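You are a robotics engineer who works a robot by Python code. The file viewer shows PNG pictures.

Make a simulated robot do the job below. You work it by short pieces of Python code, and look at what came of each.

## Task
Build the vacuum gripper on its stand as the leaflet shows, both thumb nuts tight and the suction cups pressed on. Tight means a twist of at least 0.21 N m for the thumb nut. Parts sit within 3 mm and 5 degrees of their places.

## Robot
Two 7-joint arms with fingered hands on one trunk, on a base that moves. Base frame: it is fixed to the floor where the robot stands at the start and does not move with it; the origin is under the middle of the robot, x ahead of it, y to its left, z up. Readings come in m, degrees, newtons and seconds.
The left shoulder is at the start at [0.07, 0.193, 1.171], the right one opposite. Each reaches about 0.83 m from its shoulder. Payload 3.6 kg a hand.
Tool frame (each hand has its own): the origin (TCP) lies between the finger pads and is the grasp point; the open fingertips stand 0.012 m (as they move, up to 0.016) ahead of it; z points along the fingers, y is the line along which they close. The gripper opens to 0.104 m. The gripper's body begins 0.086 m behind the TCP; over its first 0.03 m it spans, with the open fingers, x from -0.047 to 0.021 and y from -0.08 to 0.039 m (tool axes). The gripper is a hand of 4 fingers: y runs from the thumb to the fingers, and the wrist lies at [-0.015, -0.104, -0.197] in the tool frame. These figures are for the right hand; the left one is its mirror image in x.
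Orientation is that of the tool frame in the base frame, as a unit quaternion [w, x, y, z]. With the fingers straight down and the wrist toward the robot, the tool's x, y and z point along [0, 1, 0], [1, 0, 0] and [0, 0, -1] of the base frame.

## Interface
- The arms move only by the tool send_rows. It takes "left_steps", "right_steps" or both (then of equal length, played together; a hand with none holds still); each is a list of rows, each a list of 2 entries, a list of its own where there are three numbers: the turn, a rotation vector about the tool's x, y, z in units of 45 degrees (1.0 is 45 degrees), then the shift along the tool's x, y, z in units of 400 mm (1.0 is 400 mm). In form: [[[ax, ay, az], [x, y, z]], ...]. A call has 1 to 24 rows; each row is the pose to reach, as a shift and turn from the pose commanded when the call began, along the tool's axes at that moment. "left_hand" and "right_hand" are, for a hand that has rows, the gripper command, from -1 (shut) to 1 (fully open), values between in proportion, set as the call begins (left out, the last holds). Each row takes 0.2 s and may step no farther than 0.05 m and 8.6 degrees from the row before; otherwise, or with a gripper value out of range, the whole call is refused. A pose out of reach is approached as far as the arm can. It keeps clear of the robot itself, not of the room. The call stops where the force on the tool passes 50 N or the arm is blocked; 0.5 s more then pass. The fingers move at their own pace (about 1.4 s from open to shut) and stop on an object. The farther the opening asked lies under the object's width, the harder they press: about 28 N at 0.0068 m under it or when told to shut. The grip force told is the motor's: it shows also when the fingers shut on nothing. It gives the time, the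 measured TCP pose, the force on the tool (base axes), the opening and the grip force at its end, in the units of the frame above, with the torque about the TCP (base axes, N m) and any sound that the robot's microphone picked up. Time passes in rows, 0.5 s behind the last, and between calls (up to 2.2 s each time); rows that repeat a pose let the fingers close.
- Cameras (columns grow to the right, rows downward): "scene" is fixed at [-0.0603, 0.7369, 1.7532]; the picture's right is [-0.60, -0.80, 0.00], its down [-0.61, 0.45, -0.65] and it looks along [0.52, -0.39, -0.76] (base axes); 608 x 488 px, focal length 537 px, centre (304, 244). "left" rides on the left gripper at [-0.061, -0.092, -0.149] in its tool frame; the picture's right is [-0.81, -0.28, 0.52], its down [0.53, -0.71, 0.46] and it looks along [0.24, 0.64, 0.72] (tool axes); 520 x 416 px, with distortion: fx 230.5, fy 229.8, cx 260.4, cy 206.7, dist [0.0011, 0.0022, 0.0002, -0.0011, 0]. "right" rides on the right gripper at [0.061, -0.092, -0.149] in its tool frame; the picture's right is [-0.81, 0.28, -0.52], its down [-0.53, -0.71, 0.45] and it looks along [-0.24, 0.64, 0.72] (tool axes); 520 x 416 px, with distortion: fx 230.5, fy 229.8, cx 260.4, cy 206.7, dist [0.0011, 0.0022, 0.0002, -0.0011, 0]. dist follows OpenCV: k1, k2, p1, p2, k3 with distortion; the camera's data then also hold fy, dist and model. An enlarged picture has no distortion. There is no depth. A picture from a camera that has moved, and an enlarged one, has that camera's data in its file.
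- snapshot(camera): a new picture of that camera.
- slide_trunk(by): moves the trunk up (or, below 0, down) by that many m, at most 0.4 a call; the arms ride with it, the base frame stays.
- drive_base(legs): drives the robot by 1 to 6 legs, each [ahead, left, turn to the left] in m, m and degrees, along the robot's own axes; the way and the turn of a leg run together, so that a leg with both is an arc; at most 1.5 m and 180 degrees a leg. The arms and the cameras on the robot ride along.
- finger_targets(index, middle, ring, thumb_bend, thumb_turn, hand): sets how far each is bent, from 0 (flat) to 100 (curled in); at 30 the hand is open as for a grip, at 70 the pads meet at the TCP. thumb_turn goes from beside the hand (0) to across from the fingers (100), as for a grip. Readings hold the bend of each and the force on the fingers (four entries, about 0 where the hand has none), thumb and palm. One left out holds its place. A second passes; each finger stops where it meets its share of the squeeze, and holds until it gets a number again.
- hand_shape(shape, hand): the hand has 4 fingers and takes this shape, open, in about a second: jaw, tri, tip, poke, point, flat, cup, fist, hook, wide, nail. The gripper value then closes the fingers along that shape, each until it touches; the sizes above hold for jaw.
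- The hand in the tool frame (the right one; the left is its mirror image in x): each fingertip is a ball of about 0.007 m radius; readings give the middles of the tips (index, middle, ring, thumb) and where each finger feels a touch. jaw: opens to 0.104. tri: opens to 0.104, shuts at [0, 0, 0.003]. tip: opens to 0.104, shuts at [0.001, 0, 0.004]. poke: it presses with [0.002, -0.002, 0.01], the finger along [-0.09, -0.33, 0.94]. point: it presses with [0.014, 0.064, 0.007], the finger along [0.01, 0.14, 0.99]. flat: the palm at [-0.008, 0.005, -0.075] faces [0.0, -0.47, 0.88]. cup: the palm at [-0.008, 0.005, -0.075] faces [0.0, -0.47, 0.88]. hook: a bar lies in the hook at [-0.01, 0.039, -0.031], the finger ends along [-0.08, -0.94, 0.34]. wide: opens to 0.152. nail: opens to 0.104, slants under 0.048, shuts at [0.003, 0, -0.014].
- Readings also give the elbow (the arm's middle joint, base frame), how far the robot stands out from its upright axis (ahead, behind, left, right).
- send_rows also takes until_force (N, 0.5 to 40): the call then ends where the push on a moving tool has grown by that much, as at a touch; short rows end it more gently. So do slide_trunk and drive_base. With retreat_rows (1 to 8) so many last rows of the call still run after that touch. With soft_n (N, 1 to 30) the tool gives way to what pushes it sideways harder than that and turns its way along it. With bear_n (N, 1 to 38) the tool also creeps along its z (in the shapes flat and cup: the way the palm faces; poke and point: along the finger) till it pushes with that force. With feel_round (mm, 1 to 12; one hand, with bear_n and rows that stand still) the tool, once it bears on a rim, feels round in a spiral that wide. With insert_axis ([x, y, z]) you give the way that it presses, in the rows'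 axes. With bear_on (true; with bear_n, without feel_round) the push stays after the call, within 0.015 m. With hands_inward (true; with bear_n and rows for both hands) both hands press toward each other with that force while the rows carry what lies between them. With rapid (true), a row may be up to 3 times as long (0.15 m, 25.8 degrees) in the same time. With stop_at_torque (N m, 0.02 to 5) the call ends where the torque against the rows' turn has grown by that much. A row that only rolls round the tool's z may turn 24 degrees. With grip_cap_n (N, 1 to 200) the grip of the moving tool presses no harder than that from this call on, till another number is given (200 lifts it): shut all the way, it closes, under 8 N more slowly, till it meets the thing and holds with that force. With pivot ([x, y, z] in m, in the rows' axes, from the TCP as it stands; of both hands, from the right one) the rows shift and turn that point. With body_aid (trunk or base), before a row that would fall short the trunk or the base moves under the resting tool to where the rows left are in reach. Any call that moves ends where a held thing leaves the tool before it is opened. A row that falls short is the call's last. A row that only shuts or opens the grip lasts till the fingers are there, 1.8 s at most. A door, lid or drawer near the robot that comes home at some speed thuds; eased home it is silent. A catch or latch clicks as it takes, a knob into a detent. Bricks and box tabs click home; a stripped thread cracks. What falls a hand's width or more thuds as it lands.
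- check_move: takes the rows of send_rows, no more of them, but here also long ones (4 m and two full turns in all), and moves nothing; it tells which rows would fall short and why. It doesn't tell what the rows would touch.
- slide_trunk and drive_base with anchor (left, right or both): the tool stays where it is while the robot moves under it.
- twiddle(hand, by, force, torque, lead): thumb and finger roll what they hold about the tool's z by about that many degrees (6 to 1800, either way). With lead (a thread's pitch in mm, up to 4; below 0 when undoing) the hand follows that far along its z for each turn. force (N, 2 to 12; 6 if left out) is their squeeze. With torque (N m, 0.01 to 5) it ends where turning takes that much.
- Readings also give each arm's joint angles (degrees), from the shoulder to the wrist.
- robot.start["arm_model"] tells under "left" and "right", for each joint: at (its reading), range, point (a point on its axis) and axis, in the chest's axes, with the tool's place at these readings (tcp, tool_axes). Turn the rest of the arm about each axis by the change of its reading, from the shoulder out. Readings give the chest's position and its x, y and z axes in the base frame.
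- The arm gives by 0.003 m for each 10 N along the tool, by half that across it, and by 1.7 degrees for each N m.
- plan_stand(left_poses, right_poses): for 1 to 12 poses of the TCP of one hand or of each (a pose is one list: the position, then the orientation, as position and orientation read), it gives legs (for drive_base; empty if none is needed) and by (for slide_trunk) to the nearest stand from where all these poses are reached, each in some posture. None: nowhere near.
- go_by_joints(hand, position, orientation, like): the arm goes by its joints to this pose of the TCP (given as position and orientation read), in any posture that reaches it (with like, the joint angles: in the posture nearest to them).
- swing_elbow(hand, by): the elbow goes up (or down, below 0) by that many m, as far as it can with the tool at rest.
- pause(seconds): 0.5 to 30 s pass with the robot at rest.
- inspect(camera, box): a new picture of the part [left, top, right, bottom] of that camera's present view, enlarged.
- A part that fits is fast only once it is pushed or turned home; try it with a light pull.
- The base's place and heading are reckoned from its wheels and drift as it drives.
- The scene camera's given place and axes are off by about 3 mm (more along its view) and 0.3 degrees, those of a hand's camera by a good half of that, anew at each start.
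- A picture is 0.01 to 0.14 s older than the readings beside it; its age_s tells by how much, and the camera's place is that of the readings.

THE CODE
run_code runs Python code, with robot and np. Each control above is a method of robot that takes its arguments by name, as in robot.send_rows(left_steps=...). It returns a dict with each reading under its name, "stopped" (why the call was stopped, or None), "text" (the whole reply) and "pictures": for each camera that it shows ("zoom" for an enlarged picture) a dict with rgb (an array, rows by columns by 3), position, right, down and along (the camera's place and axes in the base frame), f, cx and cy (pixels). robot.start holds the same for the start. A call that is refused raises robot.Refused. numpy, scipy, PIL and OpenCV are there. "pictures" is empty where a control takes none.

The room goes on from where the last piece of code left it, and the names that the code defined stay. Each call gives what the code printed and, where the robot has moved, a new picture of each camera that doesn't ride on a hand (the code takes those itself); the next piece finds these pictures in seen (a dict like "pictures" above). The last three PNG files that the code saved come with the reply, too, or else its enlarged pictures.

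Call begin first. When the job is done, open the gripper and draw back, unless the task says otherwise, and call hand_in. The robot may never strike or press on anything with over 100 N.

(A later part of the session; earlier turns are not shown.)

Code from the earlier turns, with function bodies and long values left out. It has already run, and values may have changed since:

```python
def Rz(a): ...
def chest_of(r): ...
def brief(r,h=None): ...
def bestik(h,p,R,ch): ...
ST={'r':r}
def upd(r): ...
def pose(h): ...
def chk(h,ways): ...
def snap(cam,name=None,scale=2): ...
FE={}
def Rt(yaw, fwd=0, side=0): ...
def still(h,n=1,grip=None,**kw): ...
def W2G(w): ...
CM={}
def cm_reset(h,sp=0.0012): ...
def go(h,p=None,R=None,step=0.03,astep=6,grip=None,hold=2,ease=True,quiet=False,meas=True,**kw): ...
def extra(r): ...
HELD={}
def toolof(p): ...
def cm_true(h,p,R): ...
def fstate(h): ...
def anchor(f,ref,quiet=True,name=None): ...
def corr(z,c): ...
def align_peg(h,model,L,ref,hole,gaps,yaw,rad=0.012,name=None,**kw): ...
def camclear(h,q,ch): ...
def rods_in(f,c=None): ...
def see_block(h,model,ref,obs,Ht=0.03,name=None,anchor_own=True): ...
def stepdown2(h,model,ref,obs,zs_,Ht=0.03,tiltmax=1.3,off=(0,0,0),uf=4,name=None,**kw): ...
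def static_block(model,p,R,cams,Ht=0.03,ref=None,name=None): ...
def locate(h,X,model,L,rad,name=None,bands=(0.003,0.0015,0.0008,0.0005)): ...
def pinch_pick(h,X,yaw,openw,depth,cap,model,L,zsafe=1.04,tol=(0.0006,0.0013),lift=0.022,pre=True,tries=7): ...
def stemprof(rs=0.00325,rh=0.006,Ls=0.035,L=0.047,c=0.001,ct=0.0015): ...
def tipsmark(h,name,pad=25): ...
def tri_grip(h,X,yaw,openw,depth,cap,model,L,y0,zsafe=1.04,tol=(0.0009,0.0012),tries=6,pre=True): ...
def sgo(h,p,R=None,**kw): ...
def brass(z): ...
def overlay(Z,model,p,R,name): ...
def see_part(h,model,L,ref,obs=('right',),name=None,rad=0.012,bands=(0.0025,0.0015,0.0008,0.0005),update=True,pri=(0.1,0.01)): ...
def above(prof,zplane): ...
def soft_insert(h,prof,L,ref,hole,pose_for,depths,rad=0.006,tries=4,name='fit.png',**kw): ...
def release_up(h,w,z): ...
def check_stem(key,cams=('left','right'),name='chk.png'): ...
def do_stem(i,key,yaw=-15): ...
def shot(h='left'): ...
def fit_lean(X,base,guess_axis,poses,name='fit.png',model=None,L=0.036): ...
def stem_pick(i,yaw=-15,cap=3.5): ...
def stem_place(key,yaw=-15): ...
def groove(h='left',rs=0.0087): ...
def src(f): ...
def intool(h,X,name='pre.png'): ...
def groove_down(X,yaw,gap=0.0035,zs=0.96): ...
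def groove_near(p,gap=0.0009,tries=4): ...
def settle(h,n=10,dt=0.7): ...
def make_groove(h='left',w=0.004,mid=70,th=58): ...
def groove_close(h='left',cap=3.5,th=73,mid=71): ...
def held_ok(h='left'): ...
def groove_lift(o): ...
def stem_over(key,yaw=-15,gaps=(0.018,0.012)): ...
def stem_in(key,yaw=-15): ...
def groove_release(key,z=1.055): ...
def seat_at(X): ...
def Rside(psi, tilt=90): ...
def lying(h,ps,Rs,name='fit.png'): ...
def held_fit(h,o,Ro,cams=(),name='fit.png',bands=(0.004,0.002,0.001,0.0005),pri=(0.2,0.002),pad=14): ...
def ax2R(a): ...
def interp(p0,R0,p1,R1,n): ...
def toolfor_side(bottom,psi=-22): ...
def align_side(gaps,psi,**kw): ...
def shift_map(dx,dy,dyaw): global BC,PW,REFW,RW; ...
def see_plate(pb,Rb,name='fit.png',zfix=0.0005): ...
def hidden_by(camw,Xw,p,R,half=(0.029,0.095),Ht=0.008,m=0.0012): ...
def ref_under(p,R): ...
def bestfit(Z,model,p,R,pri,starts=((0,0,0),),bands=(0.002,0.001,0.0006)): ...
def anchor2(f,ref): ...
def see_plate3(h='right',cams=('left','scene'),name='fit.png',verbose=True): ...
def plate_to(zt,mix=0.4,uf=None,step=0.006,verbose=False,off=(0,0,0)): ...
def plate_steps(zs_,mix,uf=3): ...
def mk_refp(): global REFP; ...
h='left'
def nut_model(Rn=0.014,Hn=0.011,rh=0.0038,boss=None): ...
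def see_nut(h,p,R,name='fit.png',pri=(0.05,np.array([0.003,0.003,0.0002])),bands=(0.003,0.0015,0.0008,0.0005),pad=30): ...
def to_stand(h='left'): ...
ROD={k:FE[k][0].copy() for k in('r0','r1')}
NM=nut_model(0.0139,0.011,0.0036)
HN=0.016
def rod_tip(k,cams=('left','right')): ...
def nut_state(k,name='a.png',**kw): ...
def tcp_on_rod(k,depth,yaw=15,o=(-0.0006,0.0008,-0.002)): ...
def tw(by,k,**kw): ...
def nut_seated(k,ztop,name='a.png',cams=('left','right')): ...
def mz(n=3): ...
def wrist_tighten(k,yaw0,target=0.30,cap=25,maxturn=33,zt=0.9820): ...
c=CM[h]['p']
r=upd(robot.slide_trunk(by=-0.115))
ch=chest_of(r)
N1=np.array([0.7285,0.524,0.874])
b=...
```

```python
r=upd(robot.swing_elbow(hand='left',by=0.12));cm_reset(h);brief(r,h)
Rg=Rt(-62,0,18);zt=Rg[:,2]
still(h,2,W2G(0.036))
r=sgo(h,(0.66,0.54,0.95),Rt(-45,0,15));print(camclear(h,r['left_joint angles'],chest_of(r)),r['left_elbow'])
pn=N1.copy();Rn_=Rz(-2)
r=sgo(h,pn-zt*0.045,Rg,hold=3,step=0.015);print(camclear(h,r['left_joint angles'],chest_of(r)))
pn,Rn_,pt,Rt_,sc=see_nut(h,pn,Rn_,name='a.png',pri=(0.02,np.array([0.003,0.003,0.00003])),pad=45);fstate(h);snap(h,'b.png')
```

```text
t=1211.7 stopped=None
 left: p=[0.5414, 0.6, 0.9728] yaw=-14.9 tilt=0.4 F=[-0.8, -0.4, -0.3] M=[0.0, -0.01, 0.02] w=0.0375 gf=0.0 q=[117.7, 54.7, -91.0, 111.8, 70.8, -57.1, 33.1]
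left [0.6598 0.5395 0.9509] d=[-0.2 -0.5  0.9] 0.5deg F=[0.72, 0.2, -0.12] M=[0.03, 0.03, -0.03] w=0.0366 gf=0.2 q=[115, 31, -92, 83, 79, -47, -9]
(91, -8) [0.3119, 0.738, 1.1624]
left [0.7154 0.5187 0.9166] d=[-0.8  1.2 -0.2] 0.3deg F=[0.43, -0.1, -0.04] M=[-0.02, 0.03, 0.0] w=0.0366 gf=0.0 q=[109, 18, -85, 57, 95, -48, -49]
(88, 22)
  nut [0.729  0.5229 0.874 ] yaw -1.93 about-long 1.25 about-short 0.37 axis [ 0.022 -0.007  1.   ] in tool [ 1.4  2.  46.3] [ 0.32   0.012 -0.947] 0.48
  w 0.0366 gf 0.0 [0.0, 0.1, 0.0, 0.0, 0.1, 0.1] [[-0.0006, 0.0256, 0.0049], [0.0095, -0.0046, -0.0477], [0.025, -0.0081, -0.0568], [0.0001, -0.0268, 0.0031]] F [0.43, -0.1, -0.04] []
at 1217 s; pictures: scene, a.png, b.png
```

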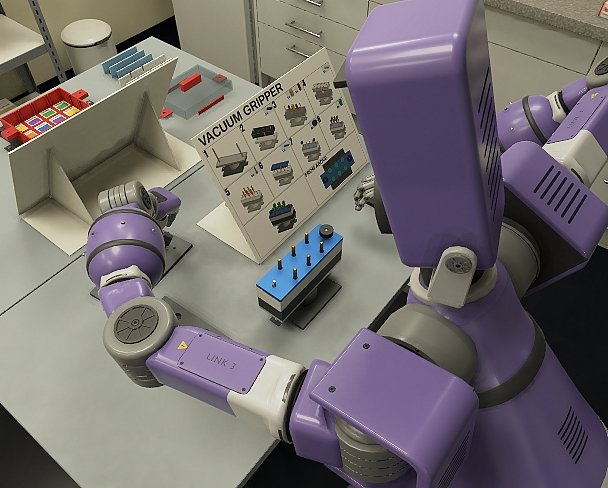

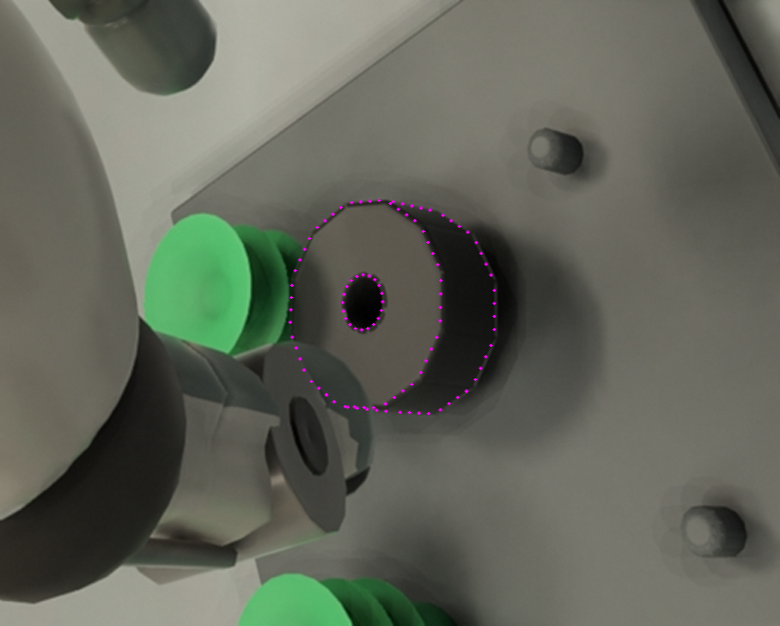

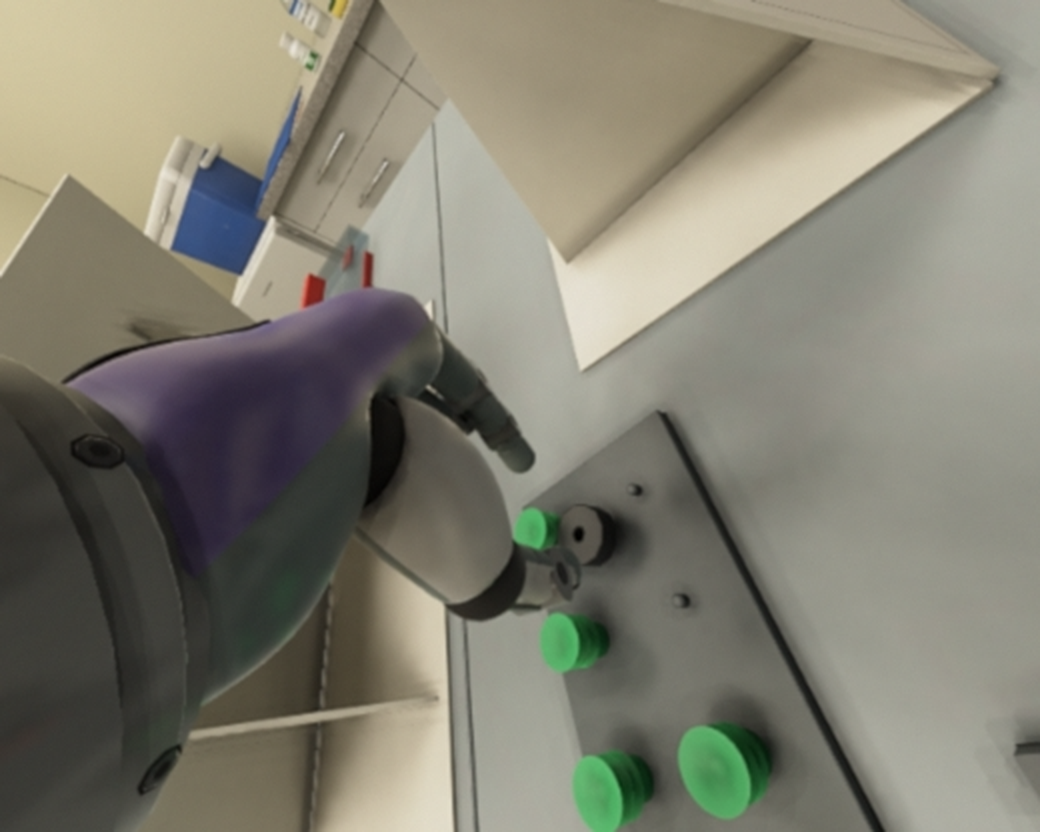

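```python
midt=np.array([-0.0002,-0.0004,0.0037]);prz=(0.01,np.array([0.003,0.003,0.00001]))
def nut_tcp(pn): return pn-[0,0,0.0053]-Rg@midt
for d in (0.022,0.011,0.0):
    r=go(h,nut_tcp(pn)-zt*d,Rg,hold=3,step=0.005,until_force=2,quiet=True);fstate(h)
    pn,Rn_,pt,Rt_,sc=see_nut(h,pn,Rn_,pri=prz,pad=45,bands=(0.002,0.001,0.0005));print('   centre-mid',((Rt_.T@(pn-[0,0,0.0053]-pt)-midt)*1000).round(1))
    if r['stopped']: break
```

```text
w 0.0366 gf 0.1 [0.0, 0.0, 0.1, 0.0, 0.0, 0.0] [[-0.0006, 0.0256, 0.0049], [0.0095, -0.0046, -0.0477], [0.025, -0.0081, -0.0568], [0.0001, -0.0268, 0.0031]] F [0.03, 0.03, -0.06] []
  nut [0.7282 0.5227 0.874 ] yaw -1.91 about-long 1.03 about-short 1.16 axis [ 0.017 -0.021  1.   ] in tool [ 1.8 -1.2 21.7] [ 0.311  0.023 -0.95 ] 0.41
   centre-mid [ 0.4 -0.8 23.1]
  w 0.0366 gf 0.0 [0.0, 0.1, 0.0, 0.0, 0.0, 0.0] [[-0.0006, 0.0256, 0.0049], [0.0095, -0.0046, -0.0477], [0.025, -0.0081, -0.0568], [0.0001, -0.0268, 0.0031]] F [-0.14, -0.15, -0.19] []
  nut [0.7272 0.5228 0.874 ] yaw -1.93 about-long 0.80 about-short 1.98 axis [ 0.013 -0.035  0.999] in tool [ 2.7 -2.4 10.8] [ 0.302  0.034 -0.953] 0.33
   centre-mid [ 1.3 -2.  12.2]
  w 0.0366 gf 0.1 [0.0, 0.0, 0.0, 0.0, 0.0, 0.1] [[-0.0006, 0.0256, 0.0049], [0.0095, -0.0046, -0.0477], [0.025, -0.0081, -0.0568], [0.0001, -0.0268, 0.0031]] F [-0.04, -0.34, 0.0] []
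  nut [0.7288 0.5234 0.874 ] yaw -0.56 about-long 1.29 about-short 0.84 axis [ 0.022 -0.015  1.   ] in tool [ 3.3 -0.7  0.9] [ 0.323  0.027 -0.946] 0.38
   centre-mid [ 1.8 -0.3  2.3]
at 1222 s; pictures: scene, fit.png
```

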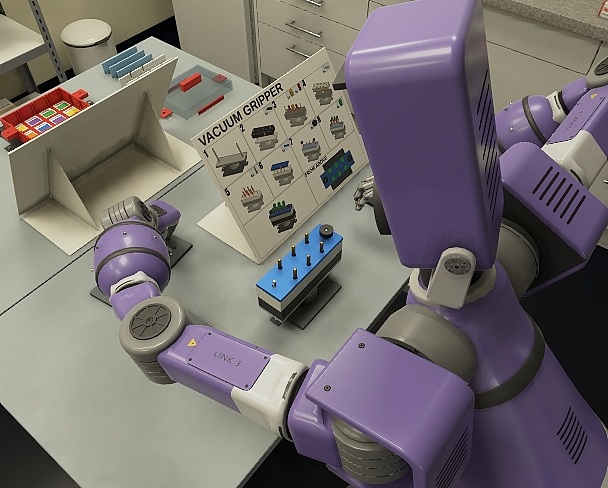

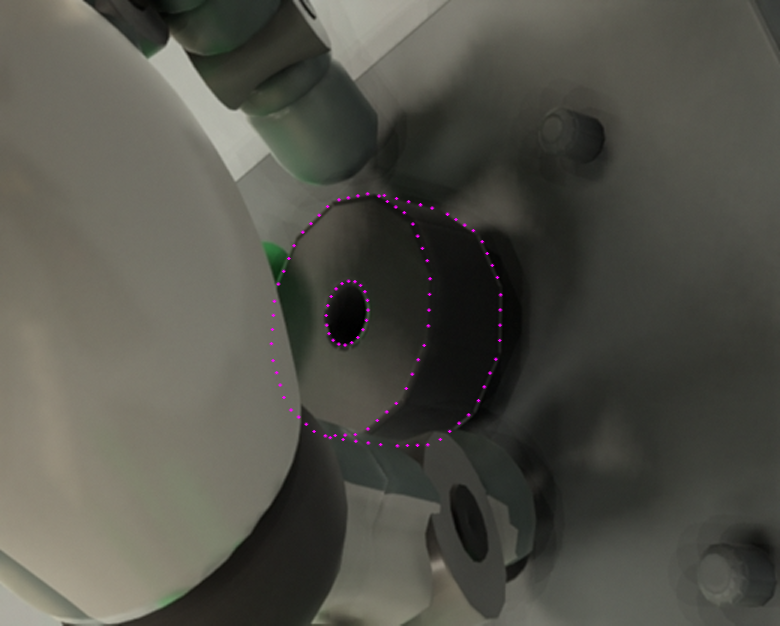

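```python
r=go(h,CM[h]['p']+CM[h]['R']@np.array([0.0014,-0.0002,0.0023]),None,step=0.002,until_force=2,quiet=True,hold=3,meas=False);fstate(h)
pn,Rn_,pt,Rt_,sc=see_nut(h,pn,Rn_,pri=prz,pad=45,bands=(0.002,0.001,0.0005),name='a.png');e=Rt_.T@(pn-[0,0,0.0053]-pt)-midt;print('   centre-mid',(e*1000).round(1))
if np.abs(e).max()<0.002 and not r['stopped']:
    r=still(h,3,-1,grip_cap_n=5);settle(h);fstate(h);print(ST['r']['left_touch'])
    pn,Rn_,pt,Rt_,sc=see_nut(h,pn,Rn_,pri=(0.05,np.array([0.003,0.003,0.00001])),pad=45,bands=(0.002,0.001,0.0005))
```

```text
w 0.0366 gf 0.1 [0.1, 0.0, 0.0, 0.0, 0.1, 0.0] [[-0.0006, 0.0256, 0.0049], [0.0095, -0.0046, -0.0477], [0.025, -0.0081, -0.0568], [0.0001, -0.0268, 0.0031]] F [-0.26, -0.25, -0.02] []
  nut [0.727  0.5232 0.874 ] yaw -0.91 about-long 1.81 about-short 1.04 axis [ 0.031 -0.019  0.999] in tool [ 1.  -1.1 -3.5] [ 0.328  0.034 -0.944] 0.33
   centre-mid [-0.4 -0.7 -2.1]
at 1223 s; pictures: scene, a.png
```

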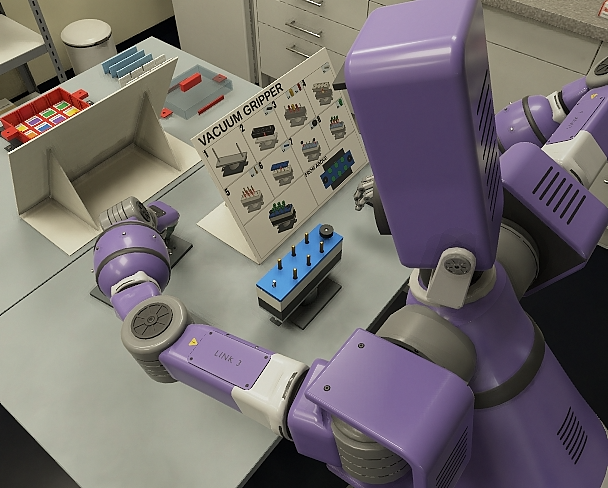

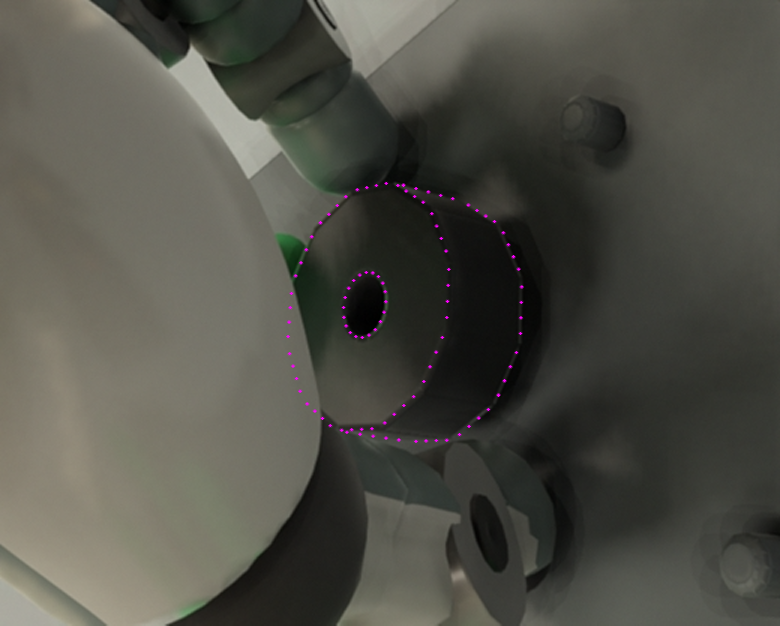

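```python
r=still(h,3,-1,grip_cap_n=5);settle(h);fstate(h);print(ST['r']['left_touch'])
ff=ST['r']['left_finger forces']
if min(ff[0],ff[4])>2:
    away=np.array([-0.995,0.09,0])
    r=go(h,CM[h]['p']+away*0.007+[0,0,0.002],None,step=0.002,until_force=3,quiet=True);fstate(h)
    r=go(h,CM[h]['p']+away*0.006+[0,0,0.014],None,step=0.003,quiet=True);fstate(h);print(r['left_touch'])
    pt,Rt_=pose(h);pn,Rn_,pt,Rt_,sc=see_nut(h,pt+Rt_@np.array([0.0014,0,-0.002]),Rn_,pad=45,pri=(0.08,0.0003));HELD[h]=(Rt_.T@(pn-pt),Rt_.T@Rn_)
```

```text
w 0.0196 gf 3.0 [3.8, 0.0, 0.0, 0.0, 4.2, 0.0] [[0.0003, 0.0158, 0.0038], [0.0086, -0.0043, -0.0538], [0.0244, -0.0054, -0.062], [-0.0006, -0.0214, 0.0025]] F [0.07, 0.52, 0.55] []
[[-0.0004, 0.0122, 0.0054], None, None, [-0.0005, -0.0157, 0.0037]]
  w 0.0196 gf 2.7 [3.6, 0.1, 0.1, 0.0, 3.6, 0.0] [[-0.0001, 0.0164, 0.0039], [0.0086, -0.0043, -0.0538], [0.0244, -0.0054, -0.062], [-0.0008, -0.0212, 0.0031]] F [0.12, -0.41, -0.33] []
  w 0.0196 gf 2.9 [3.7, 0.1, 0.1, 0.1, 3.5, 0.0] [[-0.0001, 0.0164, 0.0039], [0.0086, -0.0043, -0.0538], [0.0244, -0.0054, -0.062], [-0.0008, -0.0212, 0.0031]] F [-0.28, -0.26, -0.22] []
[[-0.0007, 0.0115, 0.0038], None, None, [-0.0003, -0.0143, 0.0031]]
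  nut [0.7154 0.5237 0.8886] yaw -1.62 about-long 0.84 about-short 1.34 axis [ 0.014 -0.024  1.   ] in tool [ 1.4 -0.2 -1. ] [ 0.311  0.032 -0.95 ] 0.37
at 1230 s; pictures: scene, fit.png
```

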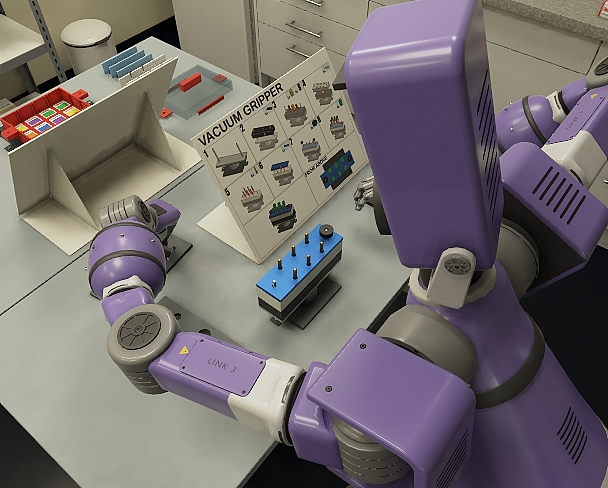

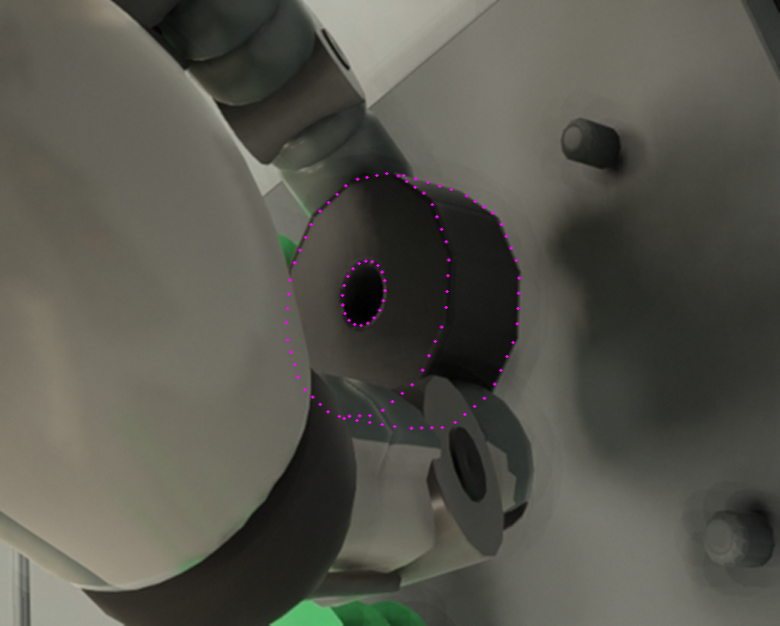

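```python
c=CM[h]['p'];go(h,c+[-0.015,0,0.045],None,step=0.012,quiet=True);sgo(h,(0.64,0.55,0.95),Rt(-40,0,18),step=0.02,quiet=True);sgo(h,(0.55,0.58,0.96),Rt(-10,0,18),step=0.02,quiet=True)
r=upd(robot.slide_trunk(by=0.115));cm_reset('left');cm_reset('right');brief(r);fstate(h)
r=sgo(h,ROD['r1']+[0.01,0.03,0.075],Rt(10,0,18),step=0.02);r=sgo(h,ROD['r1']+[0,0,0.05],Rt(15,0,18),step=0.015,hold=3)
X=rod_tip('r1')
if np.linalg.norm(X-ROD['r1'])<0.001: ROD['r1']=X
p,R=align_peg(h,NM,HN,REFP,ROD['r1'],[0.025,0.012,0.006,0.004,0.002],15,rad=0.014,name='a.png');fstate(h);brief(ST['r'],h)
```

```text
t=1237.6 stopped=None
 left: p=[0.5489, 0.5798, 1.0711] yaw=-9.7 tilt=18.1 F=[0.5, -0.2, 0.7] M=[-0.02, -0.02, -0.04] w=0.0198 gf=3.5 q=[77.3, 36.1, -65.5, 104.2, 39.3, -82.3, 29.4]
 right: p=[0.4901, 0.11, 1.017] yaw=47.8 tilt=22.0 F=[0.9, 0.0, 0.7] M=[-0.04, 0.0, 0.01] w=0.0787 gf=0.0 q=[27.7, 103.0, -56.4, 121.9, -131.6, -9.6, -152.2]
  w 0.0198 gf 3.5 [3.3, 0.1, 0.0, 0.0, 3.3, 0.0] [[0.0007, 0.0172, 0.0045], [0.0079, -0.0031, -0.0534], [0.0244, -0.0054, -0.062], [0.0, -0.02, 0.0033]] F [0.5, -0.2, 0.7] []
left [0.4373 0.4591 1.058 ] d=[ 1.1 -0.9  2.9] 0.5deg F=[-0.2, -0.33, -0.76] M=[0.02, 0.02, 0.01] w=0.0198 gf=2.9 q=[80, 21, -80, 122, 33, -115, 73]
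left [0.4283 0.4306 1.032 ] d=[2.1 0.6 1.9] 0.3deg F=[-0.09, 0.21, -0.39] M=[-0.01, 0.01, -0.02] w=0.0196 gf=2.9 q=[84, 14, -89, 118, 38, -115, 87]
   left [-1.1 -0.5  0. ] 118
   right [ 2.9 -2.9  0. ] 16
  tri [ 1.7   1.06 -1.95] [2.03, 2.03]
  gap 25: bottom-hole [-2.1 -2.4 28.1] tilt [-1.7  0.4] score [0.32, 0.42] inhand [ 0.9 -0.7 -2.7]
  gap 12: bottom-hole [-2.4 -1.5 13.3] tilt [ 0.2 -0.8] score [0.35, 0.39] inhand [ 0.7 -1.3 -3.5]
  gap 6: bottom-hole [-0.6  0.1  6.5] tilt [-0.8 -0.1] score [0.35, 0.47] inhand [ 0.7 -1.2 -3.4]
  gap 4: bottom-hole [-0.6  0.1  4. ] tilt [-0.2 -0.1] score [0.4, 0.46] inhand [ 0.8 -1.1 -3.1]
  gap 2: bottom-hole [-0.2 -0.5  2.5] tilt [-0.3 -0.1] score [0.36, 0.47] inhand [ 0.6 -1.4 -3.7]
  w 0.0206 gf 3.1 [4.1, 0.0, 0.0, 0.0, 4.1, 0.0] [[-0.0003, 0.0163, 0.0039], [0.0079, -0.0031, -0.0534], [0.0251, -0.0061, -0.0607], [-0.001, -0.0201, 0.0029]] F [-0.05, 0.32, -0.32] []
t=1246.9 stopped=None
 left: p=[0.4291, 0.4319, 0.9955] yaw=14.8 tilt=18.2 F=[0.3, 0.3, -0.8] M=[0.0, 0.0, -0.01] w=0.0206 gf=3.1 q=[92.0, 13.6, -104.0, 116.3, 42.1, -104.9, 97.5]
at 1247 s; pictures: scene, a.png
```

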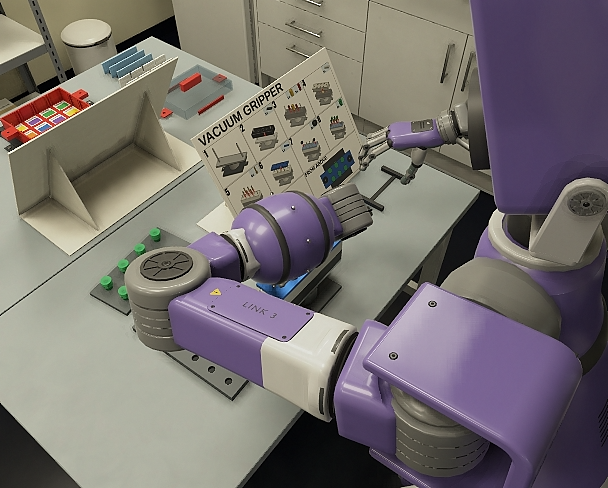

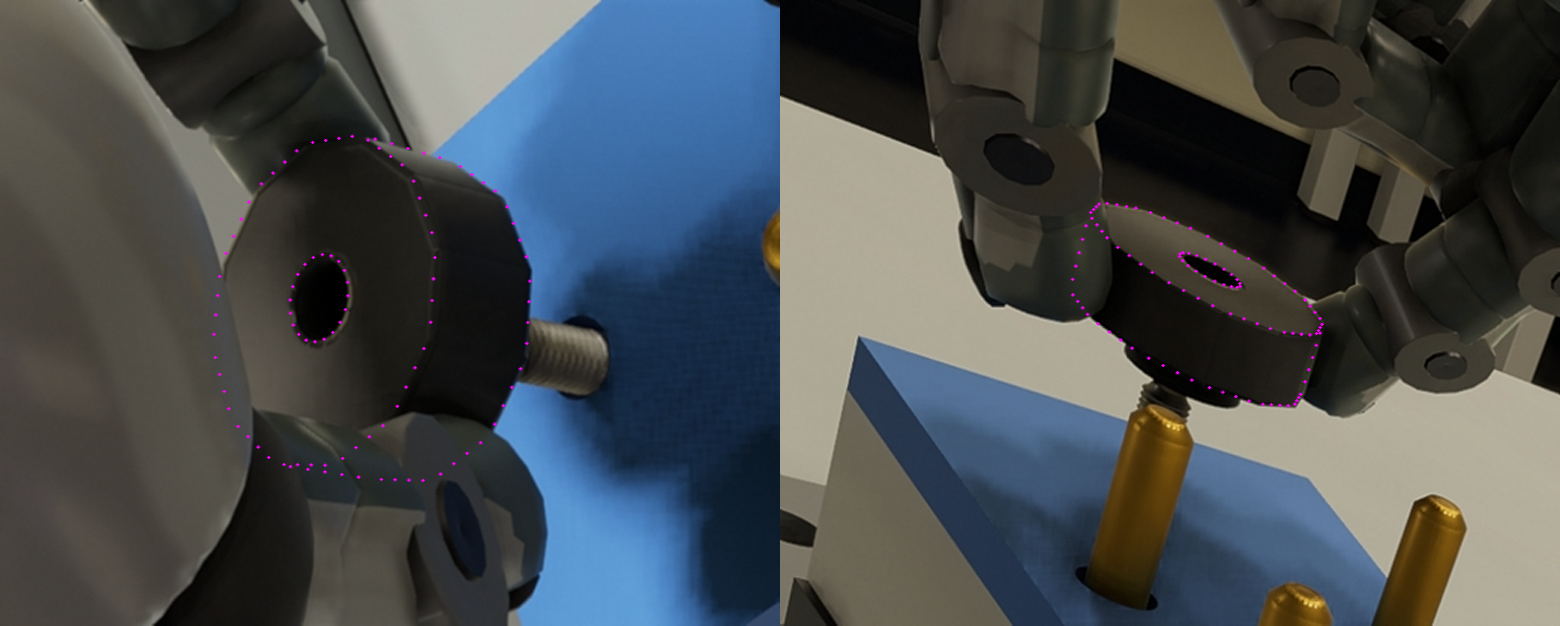

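```python
ROD['r1']=ROD['r1']+[-0.0002,-0.0001,0]
Rkeep=CM[h]['R'].copy();okeep=HELD[h][0].copy()
for d in (0.001,0.003,0.005,0.008,0.010,0.0115):
    r=go(h,ROD['r1']+[0,0,HN-d]-Rkeep@okeep,Rkeep,step=0.001,ease=False,meas=False,quiet=True,hold=3,until_force=2.5)
    p,R,pt,Rt_=nut_state('r1');F=r.get(h+'_mean force',r[h+'_contact_force'])
    if r['stopped'] or F[2]>1.2 or np.degrees(np.arccos(R[2,2]))>4.5: break
```

```text
left [0.4289 0.4312 0.9924] d=[1.5 0.4 1. ] 0.8deg F=[0.17, 0.38, 3.56] M=[0.01, 0.0, 0.01] w=0.0207 gf=2.9 q=[91, 13, -104, 116, 41, -104, 97] STOP: stopped in row 6 (left hand): the force on the tool changed by as much as was asked; the commanded pose now lies on the row's line, as far along as the tool got
  bottom-rod [ 0.1 -0.   0.4] gap to plate 14.3 tilt [-0.1  0.9] yaw 72.9 inhand [ 1.1 -1.2 -3.7] [0.37, 0.44] F [0.17, 0.38, 3.56] [4.2, 0.1, 0.0, 0.0, 4.1, 0.0] ["stopped in row 6 (left hand): the force on the tool changed by as much as was asked; the commanded pose now lies on the row's line, as far along as the tool got"]
at 1249 s; pictures: scene, a.png
```

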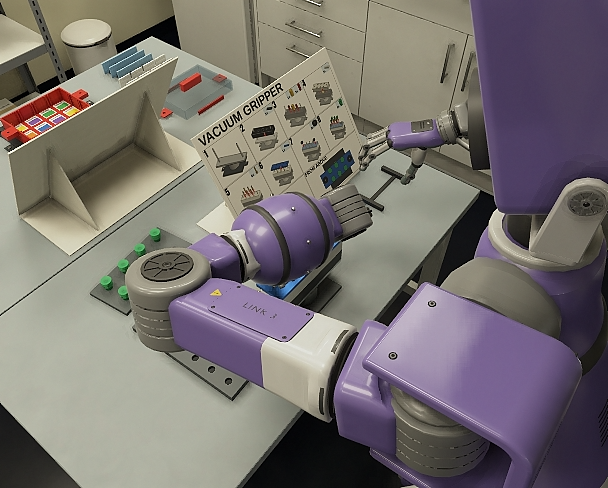

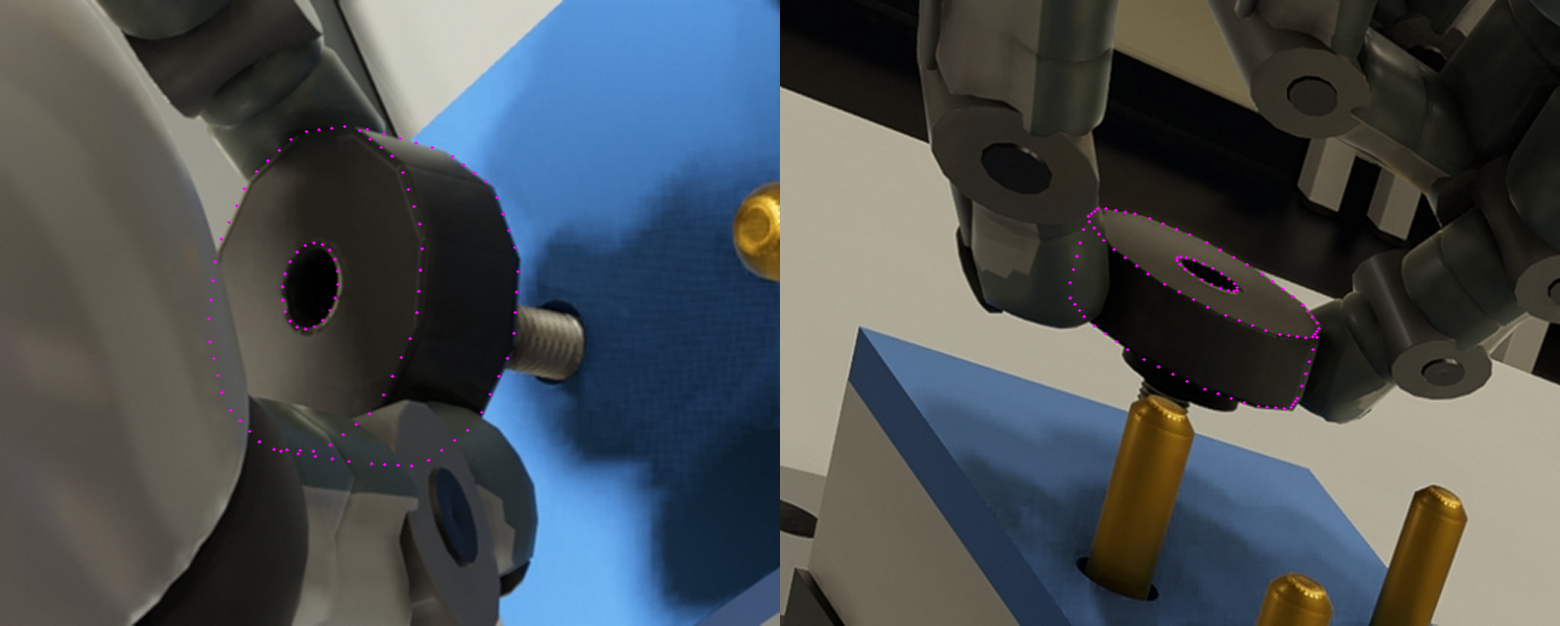

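```python
ROD['r1']=FE['r1'][0]+[-0.0010,-0.0004,0]
go(h,CM[h]['p']+[0,0,0.004],None,step=0.002,quiet=True,meas=False)
p,R=align_peg(h,NM,HN,REFP,ROD['r1'],[0.006,0.004,0.002],15,rad=0.014,name='a.png')
Rkeep=CM[h]['R'].copy();okeep=HELD[h][0].copy()
for d in (0.001,0.003,0.005,0.008,0.010,0.0115):
    r=go(h,ROD['r1']+[0,0,HN-d]-Rkeep@okeep,Rkeep,step=0.001,ease=False,meas=False,quiet=True,hold=3,until_force=2.5)
    p,R,pt,Rt_=nut_state('r1');F=r.get(h+'_mean force',r[h+'_contact_force'])
    if r['stopped'] or F[2]>1.2 or np.degrees(np.arccos(R[2,2]))>4.5: break
```

```text
gap 6: bottom-hole [-1.4 -0.2  5.9] tilt [-1.4 -1.3] score [0.29, 0.48] inhand [ 0.7 -1.3 -3.5]
  gap 4: bottom-hole [-0.2 -0.1  4. ] tilt [-0.2  0. ] score [0.34, 0.41] inhand [ 0.7 -1.4 -3.5]
  gap 2: bottom-hole [-0.1  0.   1.8] tilt [-0.3 -0. ] score [0.34, 0.44] inhand [ 0.7 -1.3 -3.5]
  bottom-rod [-0.1 -0.7 -1.4] gap to plate 12.6 tilt [-0.7  1.5] yaw 73.9 inhand [ 0.7 -1.8 -4. ] [0.37, 0.45] F [-0.24, 0.06, -0.2] [4.0, 0.0, 0.0, 0.0, 4.1, 0.0] []
  bottom-rod [-0.6 -1.2 -3.5] gap to plate 10.5 tilt [-0.4  0.2] yaw 73.6 inhand [ 0.6 -1.8 -4.1] [0.38, 0.48] F [-0.17, 0.18, -0.07] [4.0, 0.1, 0.0, 0.0, 4.1, 0.0] []
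  bottom-rod [-0.5 -0.5 -5.1] gap to plate 8.9 tilt [-0.5  0.2] yaw 72.7 inhand [ 0.9 -1.2 -3.1] [0.4, 0.48] F [0.01, 0.07, -0.63] [3.7, 0.1, 0.0, 0.0, 3.6, 0.1] []
  bottom-rod [ 0.3 -0.2 -8.1] gap to plate 5.9 tilt [-0.5  1. ] yaw 71.5 inhand [ 0.8 -0.8 -2.6] [0.37, 0.46] F [-0.55, -0.35, -0.32] [3.2, 0.0, 0.0, 0.1, 3.9, 0.1] []
  bottom-rod [ 0.1 -0.6 -9.9] gap to plate 4.1 tilt [-0.3  0.6] yaw 70.9 inhand [ 0.7 -1.1 -3. ] [0.3, 0.49] F [-0.5, -0.17, 0.9] [3.1, 0.1, 0.0, 0.0, 3.9, 0.0] []
left [0.4272 0.431  0.9824] d=[0.7 0.7 1.3] 0.8deg F=[0.33, -0.24, 3.91] M=[-0.02, -0.01, 0.01] w=0.0215 gf=3.9 q=[91, 13, -106, 115, 41, -103, 98] STOP: stopped in row 4 (left hand): the force on the tool changed by as much as was asked; the commanded pose now lies on the row's line, as far along as the tool got
  bottom-rod [-0.1 -0.8 -9.8] gap to plate 4.2 tilt [-0.2  0.6] yaw 70.4 inhand [ 0.8 -1.2 -3.9] [0.29, 0.49] F [0.33, -0.24, 3.91] [4.9, 0.0, 0.0, 0.1, 4.5, 0.1] ["stopped in row 4 (left hand): the force on the tool changed by as much as was asked; the commanded pose now lies on the row's line, as far along as the tool got"]
at 1260 s; pictures: scene, a.png
```

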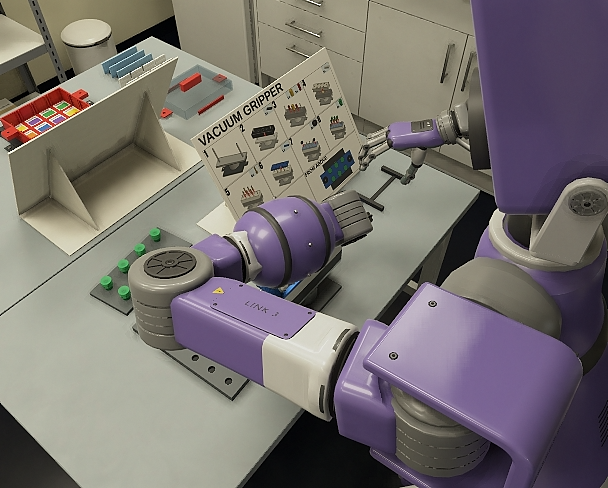

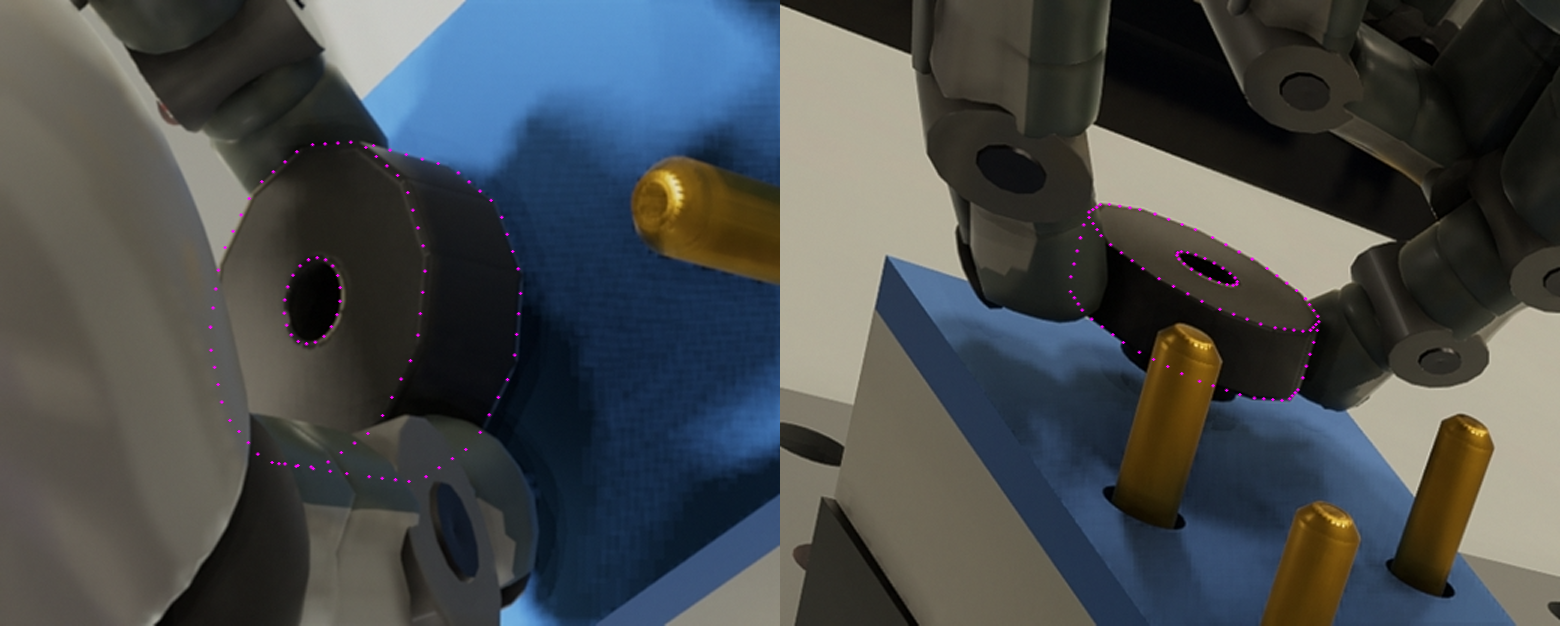

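```python
go(h,CM[h]['p']+[0,0,0.001],None,quiet=True,meas=False)
still(h,3,W2G(0.036),grip_cap_n=20);settle(h)
ROD['r1']=ROD['r1']+[0,-0.0005,0]
def centre_on(k,ztop,yaw=15,dz=0.0022):
    c=np.array([ROD[k][0],ROD[k][1],ztop-dz]);sgo(h,c+[0,0,0.003],yaw,quiet=True,hold=3,astep=3,step=0.004)
    for t in range(4):
        f=snap(h);pt,Rt_=toolof(corr(f,anchor(f,REFP)));cm_true(h,pt,Rt_);e=(pt-c);print('  tcp err',(e*1000).round(1))
        if t and np.linalg.norm(e[:2])<0.0009 and abs(e[2])<0.001: break
        go(h,c+[0,0,0.0007*(-1)**t],yaw,quiet=True,hold=3,meas=False)
centre_on('r1',0.9862);brief(ST['r'],h);a,b=nut_seated('r1',0.9862)
ROD['r1'][:2]=a[:2]
r=tw(180,'r1',force=6,torque=0.1,lead=1.2);a,b=nut_seated('r1',a[2]-0.0005)
```

```text
tcp err [-0.9 -0.8  1.8]
  tcp err [-1.1 -0.4  0.8]
  tcp err [-0.6  0.3 -0. ]
t=1267.0 stopped=None
 left: p=[0.426, 0.4293, 0.9834] yaw=15.2 tilt=0.6 F=[-0.3, -0.1, -0.7] M=[0.0, 0.0, -0.02] w=0.037 gf=0.1 q=[88.3, 25.9, -102.0, 123.9, 35.0, -90.3, 103.3]
  nut off axis [-0.1  0.2] gap to plate 4.04 yaw mod 30 12.2 tilt [-0.2  0.7] 0.54 in tool [-0.3  0.4 -2.4]
t=1282.3 stopped=None
 left: p=[0.426, 0.4304, 0.9824] yaw=15.2 tilt=0.6 F=[0.2, 0.3, -0.5] M=[0.0, 0.01, -0.02] w=0.0289 gf=0.1 q=[88.9, 25.7, -103.1, 123.6, 35.3, -89.6, 104.0]
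['fingers rolled: 178.0', 'strokes: 6']
  nut off axis [-0.  -0.1] gap to plate 3.33 yaw mod 30 9.9 tilt [-0.3  0.7] 0.44 in tool [ 0.1  0.2 -2.6]
at 1282 s; pictures: scene, a.png
```

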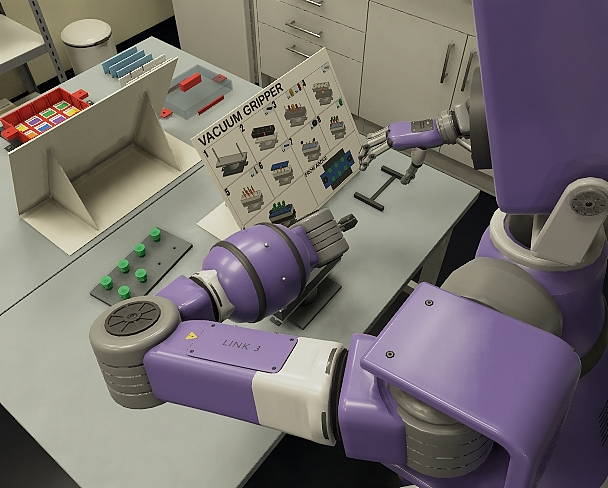

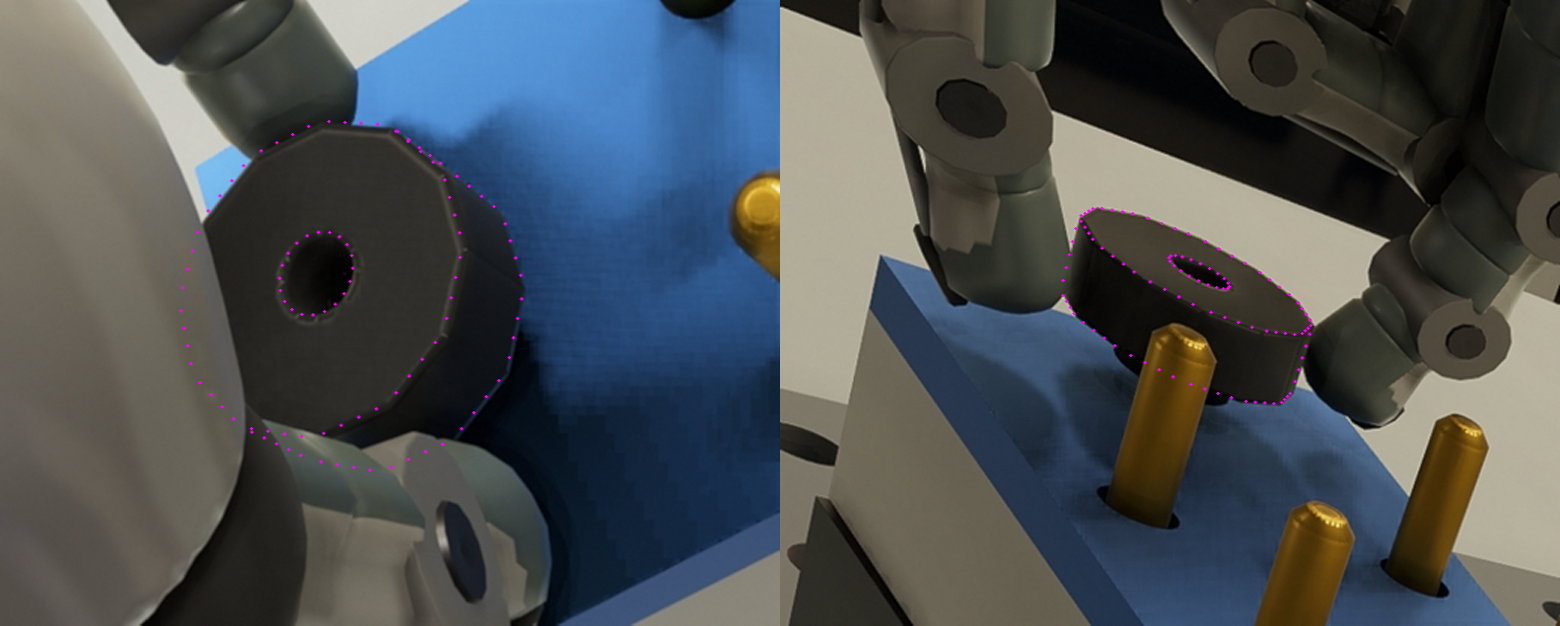

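```python
r=tw(720,'r1',force=6,torque=0.1,lead=1.25);a,b=nut_seated('r1',a[2]-0.0022)
if not r['stopped']:
    centre_on('r1',a[2]-0.0004)
    r=tw(480,'r1',force=6,torque=0.1,lead=1.25);a,b=nut_seated('r1',0.9825)
```

```text
t=1324.2 stopped=None
 left: p=[0.4261, 0.4303, 0.9801] yaw=15.2 tilt=0.6 F=[1.0, -0.2, 0.3] M=[-0.03, -0.03, -0.05] w=0.0289 gf=0.1 q=[88.6, 25.6, -103.2, 123.4, 34.9, -89.4, 104.0]
['fingers rolled: 719.0', 'strokes: 20']
  nut off axis [0.1 0.1] gap to plate 0.52 yaw mod 30 29.5 tilt [-0.2  0.8] 0.47 in tool [ 0.3  0.5 -1.8]
  tcp err [-1.  -1.6  3.2]
  tcp err [-0.4 -0.8  2. ]
  tcp err [-0.7 -0.7  0.6]
  tcp err [-0.7 -0.7  0.6]
t=1371.8 stopped=the twist at the wrist rose to the torque asked for
 left: p=[0.4276, 0.4307, 0.9811] yaw=-16.2 tilt=0.6 F=[-0.5, 0.1, 0.6] M=[0.01, -0.01, -0.03] w=0.0324 gf=0.1 q=[91.5, 35.5, -105.4, 124.2, 36.3, -62.7, 73.3]
['fingers rolled: 423.0', 'strokes: 14', 'stopped: the twist at the wrist rose to the torque asked for']
  nut off axis [0.  0.8] gap to plate -0.21 yaw mod 30 27.6 tilt [0.3 0.7] 0.44 in tool [-0.7 -0.8 -0.6]
at 1372 s; pictures: scene, a.png
```

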